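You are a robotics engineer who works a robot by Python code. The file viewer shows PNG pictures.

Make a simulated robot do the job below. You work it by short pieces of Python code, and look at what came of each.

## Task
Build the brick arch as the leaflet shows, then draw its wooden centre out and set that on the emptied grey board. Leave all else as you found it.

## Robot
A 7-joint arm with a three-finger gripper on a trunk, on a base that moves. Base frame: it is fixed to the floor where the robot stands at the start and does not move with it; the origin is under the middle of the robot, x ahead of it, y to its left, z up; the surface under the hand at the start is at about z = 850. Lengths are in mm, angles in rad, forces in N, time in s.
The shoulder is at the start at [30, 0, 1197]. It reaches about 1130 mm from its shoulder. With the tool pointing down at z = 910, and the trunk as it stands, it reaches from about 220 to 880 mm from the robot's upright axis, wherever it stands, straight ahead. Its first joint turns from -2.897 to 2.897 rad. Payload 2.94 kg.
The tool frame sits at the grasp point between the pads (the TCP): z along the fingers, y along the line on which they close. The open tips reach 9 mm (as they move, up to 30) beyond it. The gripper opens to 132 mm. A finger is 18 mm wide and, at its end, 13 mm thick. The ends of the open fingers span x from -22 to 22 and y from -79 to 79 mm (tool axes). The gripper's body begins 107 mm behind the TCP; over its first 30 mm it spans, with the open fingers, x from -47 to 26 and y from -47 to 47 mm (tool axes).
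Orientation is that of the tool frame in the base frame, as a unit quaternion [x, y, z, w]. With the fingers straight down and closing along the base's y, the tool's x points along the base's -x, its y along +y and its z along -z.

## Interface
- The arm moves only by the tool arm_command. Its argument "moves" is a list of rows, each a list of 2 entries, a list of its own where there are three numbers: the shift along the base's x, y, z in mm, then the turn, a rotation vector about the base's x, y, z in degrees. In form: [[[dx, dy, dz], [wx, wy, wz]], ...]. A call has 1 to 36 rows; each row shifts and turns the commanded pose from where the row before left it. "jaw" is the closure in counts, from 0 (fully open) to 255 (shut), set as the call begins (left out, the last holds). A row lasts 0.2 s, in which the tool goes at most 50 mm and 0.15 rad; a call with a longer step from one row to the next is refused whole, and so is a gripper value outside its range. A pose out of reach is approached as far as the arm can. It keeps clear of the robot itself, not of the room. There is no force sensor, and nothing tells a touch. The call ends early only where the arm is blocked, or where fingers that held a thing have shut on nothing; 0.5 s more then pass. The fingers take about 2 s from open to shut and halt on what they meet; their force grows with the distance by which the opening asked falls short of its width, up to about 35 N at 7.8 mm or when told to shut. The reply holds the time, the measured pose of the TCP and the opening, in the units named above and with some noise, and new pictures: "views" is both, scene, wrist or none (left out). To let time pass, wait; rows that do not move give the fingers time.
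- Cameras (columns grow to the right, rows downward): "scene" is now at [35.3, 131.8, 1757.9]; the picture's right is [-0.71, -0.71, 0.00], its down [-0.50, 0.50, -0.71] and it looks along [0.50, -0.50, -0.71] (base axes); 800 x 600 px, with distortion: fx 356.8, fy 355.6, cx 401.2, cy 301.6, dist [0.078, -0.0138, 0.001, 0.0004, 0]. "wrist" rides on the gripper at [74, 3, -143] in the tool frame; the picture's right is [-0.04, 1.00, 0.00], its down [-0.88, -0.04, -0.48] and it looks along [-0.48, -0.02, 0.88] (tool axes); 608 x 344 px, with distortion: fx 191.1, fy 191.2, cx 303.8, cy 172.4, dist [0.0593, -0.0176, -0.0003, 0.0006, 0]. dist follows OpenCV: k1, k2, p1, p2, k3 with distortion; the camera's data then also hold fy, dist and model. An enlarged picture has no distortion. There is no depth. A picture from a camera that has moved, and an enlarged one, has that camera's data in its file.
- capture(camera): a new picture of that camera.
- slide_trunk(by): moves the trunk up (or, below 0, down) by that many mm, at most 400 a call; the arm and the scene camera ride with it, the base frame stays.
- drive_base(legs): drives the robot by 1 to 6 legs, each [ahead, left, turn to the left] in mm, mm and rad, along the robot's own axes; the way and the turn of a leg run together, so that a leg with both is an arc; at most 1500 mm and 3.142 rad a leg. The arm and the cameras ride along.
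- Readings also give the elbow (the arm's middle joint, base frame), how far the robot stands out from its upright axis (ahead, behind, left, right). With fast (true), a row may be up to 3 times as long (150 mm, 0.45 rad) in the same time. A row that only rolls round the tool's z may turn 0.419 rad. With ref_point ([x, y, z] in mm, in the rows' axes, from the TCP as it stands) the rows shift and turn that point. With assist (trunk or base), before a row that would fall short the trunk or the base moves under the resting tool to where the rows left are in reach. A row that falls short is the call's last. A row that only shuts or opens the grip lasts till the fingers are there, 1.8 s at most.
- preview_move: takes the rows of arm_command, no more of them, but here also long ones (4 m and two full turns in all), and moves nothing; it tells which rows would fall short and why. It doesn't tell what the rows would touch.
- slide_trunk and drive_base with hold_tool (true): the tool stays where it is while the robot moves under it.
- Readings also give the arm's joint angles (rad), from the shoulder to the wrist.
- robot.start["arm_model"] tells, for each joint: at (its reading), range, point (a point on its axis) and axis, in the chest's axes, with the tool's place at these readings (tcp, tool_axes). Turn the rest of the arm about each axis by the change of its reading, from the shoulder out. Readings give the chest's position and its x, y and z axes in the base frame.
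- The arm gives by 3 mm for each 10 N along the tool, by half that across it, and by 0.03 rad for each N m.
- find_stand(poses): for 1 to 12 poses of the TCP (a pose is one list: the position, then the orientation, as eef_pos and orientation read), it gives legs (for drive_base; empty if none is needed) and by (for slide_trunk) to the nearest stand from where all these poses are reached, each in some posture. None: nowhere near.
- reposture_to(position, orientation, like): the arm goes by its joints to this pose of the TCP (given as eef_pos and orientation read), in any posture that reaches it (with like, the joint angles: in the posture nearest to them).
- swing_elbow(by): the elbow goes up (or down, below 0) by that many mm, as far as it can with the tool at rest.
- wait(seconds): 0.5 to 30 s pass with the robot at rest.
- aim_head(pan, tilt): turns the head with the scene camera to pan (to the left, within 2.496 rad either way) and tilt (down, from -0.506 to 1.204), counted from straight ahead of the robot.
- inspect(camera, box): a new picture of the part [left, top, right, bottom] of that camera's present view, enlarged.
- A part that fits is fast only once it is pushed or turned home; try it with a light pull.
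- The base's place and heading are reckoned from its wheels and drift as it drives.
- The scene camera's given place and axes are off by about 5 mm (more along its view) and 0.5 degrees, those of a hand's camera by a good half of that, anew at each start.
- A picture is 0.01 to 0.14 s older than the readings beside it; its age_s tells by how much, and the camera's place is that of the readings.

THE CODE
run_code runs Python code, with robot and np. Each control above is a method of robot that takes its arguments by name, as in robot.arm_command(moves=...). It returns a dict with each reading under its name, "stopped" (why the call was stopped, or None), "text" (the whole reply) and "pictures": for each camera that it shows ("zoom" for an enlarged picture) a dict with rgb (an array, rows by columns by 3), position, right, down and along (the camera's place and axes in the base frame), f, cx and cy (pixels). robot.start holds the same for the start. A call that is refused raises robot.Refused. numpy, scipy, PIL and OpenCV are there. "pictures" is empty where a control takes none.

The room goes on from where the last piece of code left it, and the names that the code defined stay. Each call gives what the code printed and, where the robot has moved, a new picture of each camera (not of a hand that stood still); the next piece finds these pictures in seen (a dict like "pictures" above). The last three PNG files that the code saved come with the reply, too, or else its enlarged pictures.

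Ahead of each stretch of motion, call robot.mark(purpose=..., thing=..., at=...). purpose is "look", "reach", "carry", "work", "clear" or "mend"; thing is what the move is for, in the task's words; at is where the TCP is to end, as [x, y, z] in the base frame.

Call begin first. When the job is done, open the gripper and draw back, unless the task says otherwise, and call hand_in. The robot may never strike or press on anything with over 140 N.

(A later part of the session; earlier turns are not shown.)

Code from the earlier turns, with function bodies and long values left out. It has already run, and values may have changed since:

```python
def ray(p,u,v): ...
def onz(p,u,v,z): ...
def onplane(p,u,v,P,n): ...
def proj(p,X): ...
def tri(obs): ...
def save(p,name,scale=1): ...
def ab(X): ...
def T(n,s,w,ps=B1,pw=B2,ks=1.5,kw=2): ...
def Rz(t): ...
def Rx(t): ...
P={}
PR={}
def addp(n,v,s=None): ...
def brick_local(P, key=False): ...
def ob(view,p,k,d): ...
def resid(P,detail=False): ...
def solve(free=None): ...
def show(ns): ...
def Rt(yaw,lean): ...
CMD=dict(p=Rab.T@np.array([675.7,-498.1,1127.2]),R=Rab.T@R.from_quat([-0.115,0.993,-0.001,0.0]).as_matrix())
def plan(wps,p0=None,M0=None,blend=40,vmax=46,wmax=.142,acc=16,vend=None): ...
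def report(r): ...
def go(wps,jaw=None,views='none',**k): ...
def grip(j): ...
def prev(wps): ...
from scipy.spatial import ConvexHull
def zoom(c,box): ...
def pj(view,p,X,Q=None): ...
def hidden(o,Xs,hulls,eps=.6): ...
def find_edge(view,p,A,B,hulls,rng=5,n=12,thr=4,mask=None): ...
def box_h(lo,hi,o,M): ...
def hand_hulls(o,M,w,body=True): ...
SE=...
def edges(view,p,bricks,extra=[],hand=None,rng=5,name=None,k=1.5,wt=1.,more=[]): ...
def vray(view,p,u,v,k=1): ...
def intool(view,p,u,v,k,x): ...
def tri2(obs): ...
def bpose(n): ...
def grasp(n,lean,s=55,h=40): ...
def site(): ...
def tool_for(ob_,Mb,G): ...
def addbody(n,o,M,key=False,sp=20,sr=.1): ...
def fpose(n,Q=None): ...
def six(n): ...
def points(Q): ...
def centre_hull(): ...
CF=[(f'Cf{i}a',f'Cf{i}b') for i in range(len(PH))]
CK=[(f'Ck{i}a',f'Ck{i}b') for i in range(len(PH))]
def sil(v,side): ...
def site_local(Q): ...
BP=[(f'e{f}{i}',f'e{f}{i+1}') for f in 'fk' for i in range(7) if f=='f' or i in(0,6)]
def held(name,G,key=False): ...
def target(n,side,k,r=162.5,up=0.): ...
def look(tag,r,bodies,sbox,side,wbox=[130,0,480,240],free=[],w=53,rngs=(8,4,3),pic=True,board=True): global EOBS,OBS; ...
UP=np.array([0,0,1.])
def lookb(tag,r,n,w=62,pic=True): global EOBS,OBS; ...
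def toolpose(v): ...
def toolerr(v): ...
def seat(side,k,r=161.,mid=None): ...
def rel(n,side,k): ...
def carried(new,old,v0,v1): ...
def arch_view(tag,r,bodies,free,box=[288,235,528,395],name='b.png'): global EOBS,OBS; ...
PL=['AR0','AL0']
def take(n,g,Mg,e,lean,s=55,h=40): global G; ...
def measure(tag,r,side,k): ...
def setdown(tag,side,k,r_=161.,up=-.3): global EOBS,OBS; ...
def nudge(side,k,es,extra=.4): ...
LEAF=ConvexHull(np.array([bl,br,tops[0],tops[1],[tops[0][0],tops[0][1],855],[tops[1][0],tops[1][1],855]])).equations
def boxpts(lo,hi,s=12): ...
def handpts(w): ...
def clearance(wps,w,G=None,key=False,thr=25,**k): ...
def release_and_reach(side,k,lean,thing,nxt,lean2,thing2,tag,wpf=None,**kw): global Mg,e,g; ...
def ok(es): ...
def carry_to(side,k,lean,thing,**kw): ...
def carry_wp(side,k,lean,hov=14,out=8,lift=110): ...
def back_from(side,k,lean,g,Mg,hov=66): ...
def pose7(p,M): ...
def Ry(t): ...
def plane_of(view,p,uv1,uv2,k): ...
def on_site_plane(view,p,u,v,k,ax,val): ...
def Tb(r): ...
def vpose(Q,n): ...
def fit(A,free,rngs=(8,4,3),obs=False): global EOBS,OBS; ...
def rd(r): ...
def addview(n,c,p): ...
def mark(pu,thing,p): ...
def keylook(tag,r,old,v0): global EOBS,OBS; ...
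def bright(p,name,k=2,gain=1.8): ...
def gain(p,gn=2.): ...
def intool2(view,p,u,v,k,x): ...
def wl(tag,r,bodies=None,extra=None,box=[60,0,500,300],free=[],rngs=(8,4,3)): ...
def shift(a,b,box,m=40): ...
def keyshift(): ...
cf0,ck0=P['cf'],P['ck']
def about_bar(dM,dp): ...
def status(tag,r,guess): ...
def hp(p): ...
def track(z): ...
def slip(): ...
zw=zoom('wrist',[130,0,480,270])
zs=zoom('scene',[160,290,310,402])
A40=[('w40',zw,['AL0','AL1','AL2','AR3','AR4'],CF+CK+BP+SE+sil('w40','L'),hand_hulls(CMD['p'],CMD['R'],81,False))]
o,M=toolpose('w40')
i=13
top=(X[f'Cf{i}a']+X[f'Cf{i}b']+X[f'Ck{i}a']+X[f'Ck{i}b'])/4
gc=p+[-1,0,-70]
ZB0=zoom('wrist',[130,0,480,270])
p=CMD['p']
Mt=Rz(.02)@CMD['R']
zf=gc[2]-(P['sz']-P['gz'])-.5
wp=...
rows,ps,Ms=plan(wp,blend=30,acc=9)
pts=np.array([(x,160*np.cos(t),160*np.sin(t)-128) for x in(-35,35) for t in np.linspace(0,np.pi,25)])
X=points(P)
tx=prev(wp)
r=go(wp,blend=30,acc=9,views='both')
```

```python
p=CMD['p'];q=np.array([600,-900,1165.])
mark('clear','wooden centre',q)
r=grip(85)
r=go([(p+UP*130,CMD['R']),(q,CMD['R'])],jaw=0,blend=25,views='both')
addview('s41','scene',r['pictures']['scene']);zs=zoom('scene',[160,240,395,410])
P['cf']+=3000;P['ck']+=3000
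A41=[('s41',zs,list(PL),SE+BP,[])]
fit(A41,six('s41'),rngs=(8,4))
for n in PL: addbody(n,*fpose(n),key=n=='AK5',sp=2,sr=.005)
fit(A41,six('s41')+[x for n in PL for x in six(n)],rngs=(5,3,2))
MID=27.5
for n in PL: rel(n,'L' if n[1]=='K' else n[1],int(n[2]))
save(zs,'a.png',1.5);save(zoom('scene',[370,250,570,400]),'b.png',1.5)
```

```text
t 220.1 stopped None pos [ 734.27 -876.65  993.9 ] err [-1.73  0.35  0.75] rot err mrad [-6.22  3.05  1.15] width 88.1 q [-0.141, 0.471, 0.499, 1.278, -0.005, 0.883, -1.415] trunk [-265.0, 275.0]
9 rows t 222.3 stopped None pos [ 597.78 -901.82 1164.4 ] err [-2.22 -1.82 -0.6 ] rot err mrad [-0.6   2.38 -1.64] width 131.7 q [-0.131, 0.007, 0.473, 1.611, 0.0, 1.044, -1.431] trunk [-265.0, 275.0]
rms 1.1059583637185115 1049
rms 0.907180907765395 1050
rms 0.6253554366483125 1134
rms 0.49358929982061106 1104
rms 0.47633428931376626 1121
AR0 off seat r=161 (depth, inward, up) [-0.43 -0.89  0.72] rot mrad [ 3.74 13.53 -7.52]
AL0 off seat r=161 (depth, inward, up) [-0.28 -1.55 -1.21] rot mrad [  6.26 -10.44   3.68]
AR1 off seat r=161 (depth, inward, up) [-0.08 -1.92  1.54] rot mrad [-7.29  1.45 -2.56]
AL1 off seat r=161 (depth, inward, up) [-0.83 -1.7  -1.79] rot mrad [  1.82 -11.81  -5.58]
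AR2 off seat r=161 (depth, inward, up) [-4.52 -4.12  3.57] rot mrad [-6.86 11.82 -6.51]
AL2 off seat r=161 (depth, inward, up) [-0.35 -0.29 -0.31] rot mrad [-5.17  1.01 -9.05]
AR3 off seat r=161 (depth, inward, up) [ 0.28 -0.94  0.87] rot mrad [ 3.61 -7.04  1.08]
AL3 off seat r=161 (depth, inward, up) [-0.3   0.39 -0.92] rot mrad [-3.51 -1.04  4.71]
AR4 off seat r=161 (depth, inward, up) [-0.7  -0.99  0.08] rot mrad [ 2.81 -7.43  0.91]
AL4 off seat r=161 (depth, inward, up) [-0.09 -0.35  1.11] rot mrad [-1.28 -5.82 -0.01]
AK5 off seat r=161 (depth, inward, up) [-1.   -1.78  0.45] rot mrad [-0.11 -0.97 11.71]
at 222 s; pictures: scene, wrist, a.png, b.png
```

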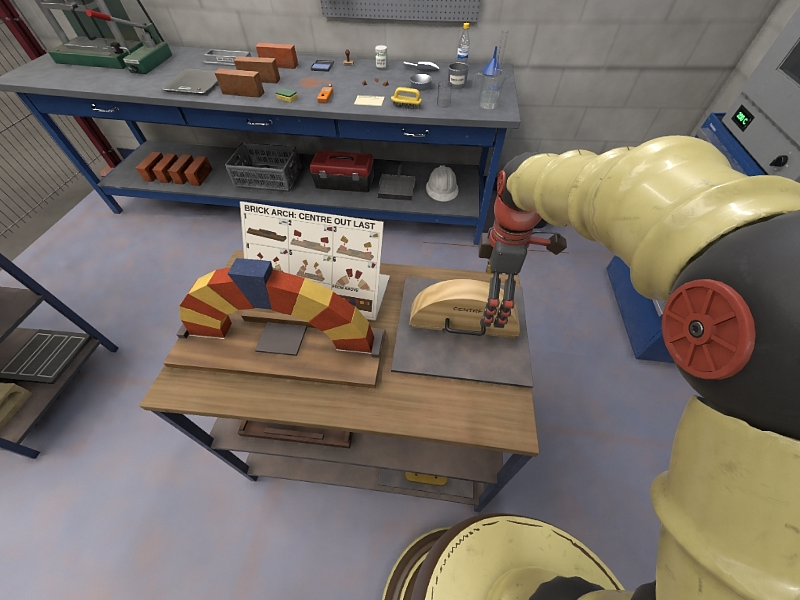

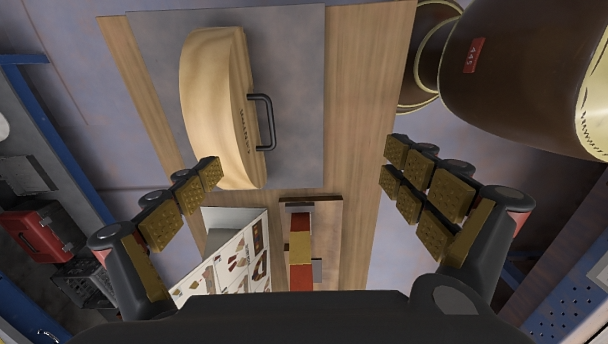

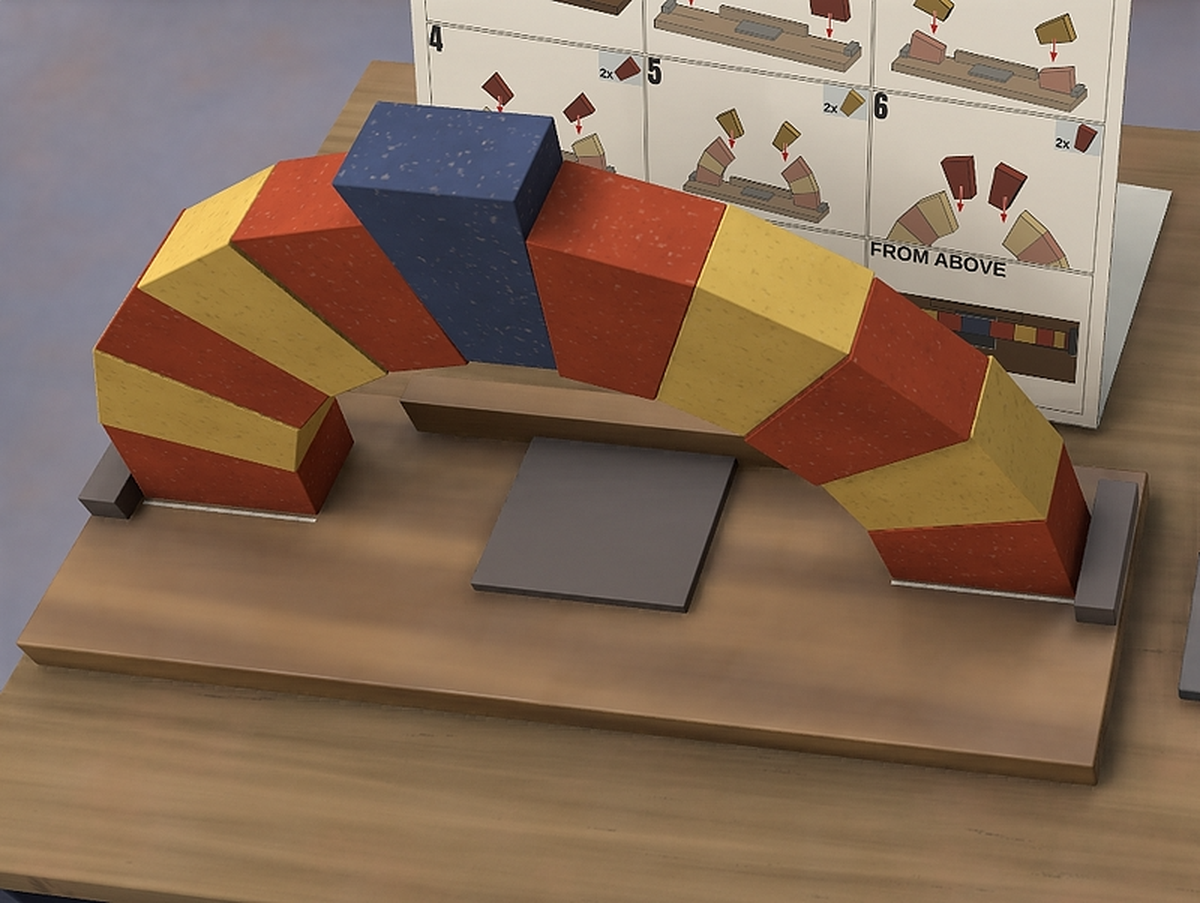

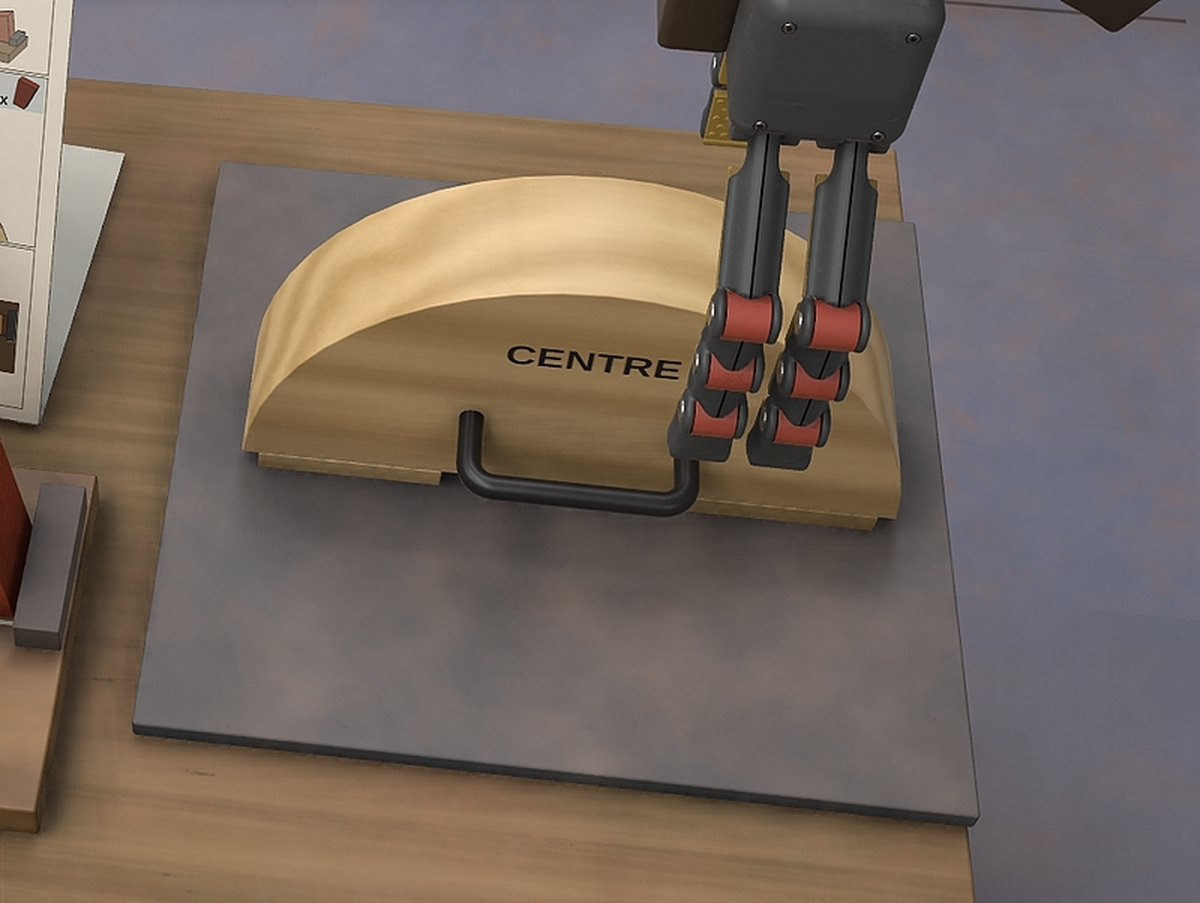

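```python
save(zoom('wrist',[215,190,395,295]),'a.png',2)
```

```text
at 222 s; pictures: a.png
```

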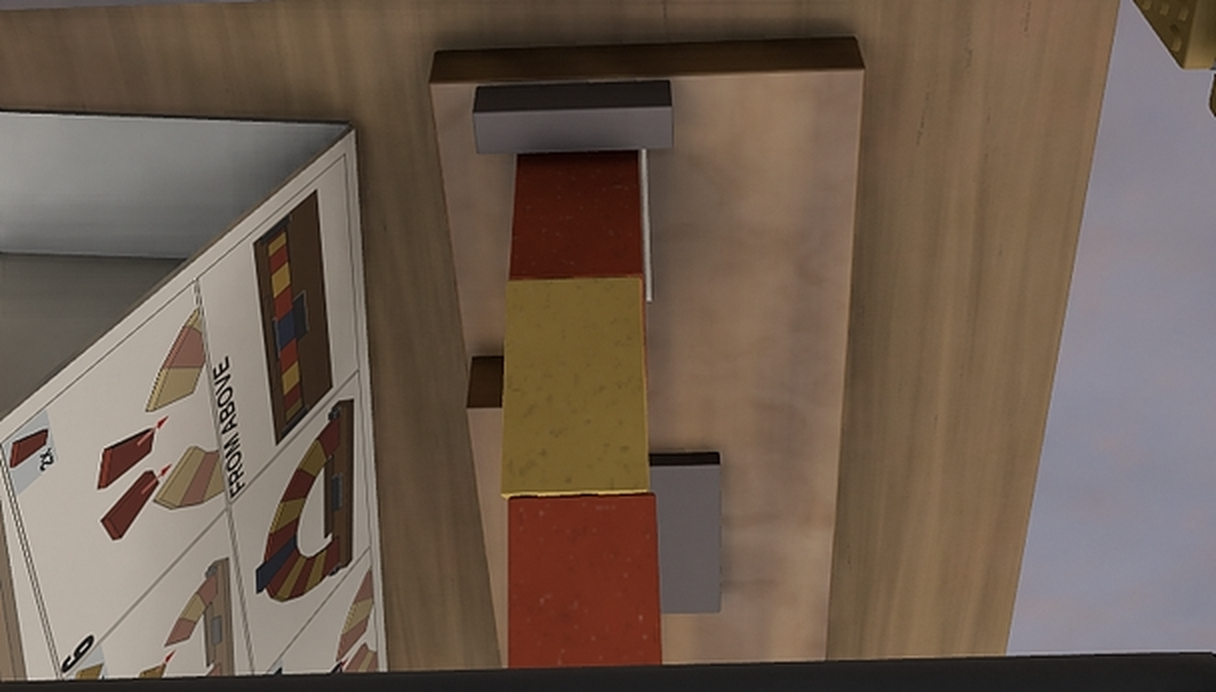

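Request:
hand_in()

```text
Handed in.
```

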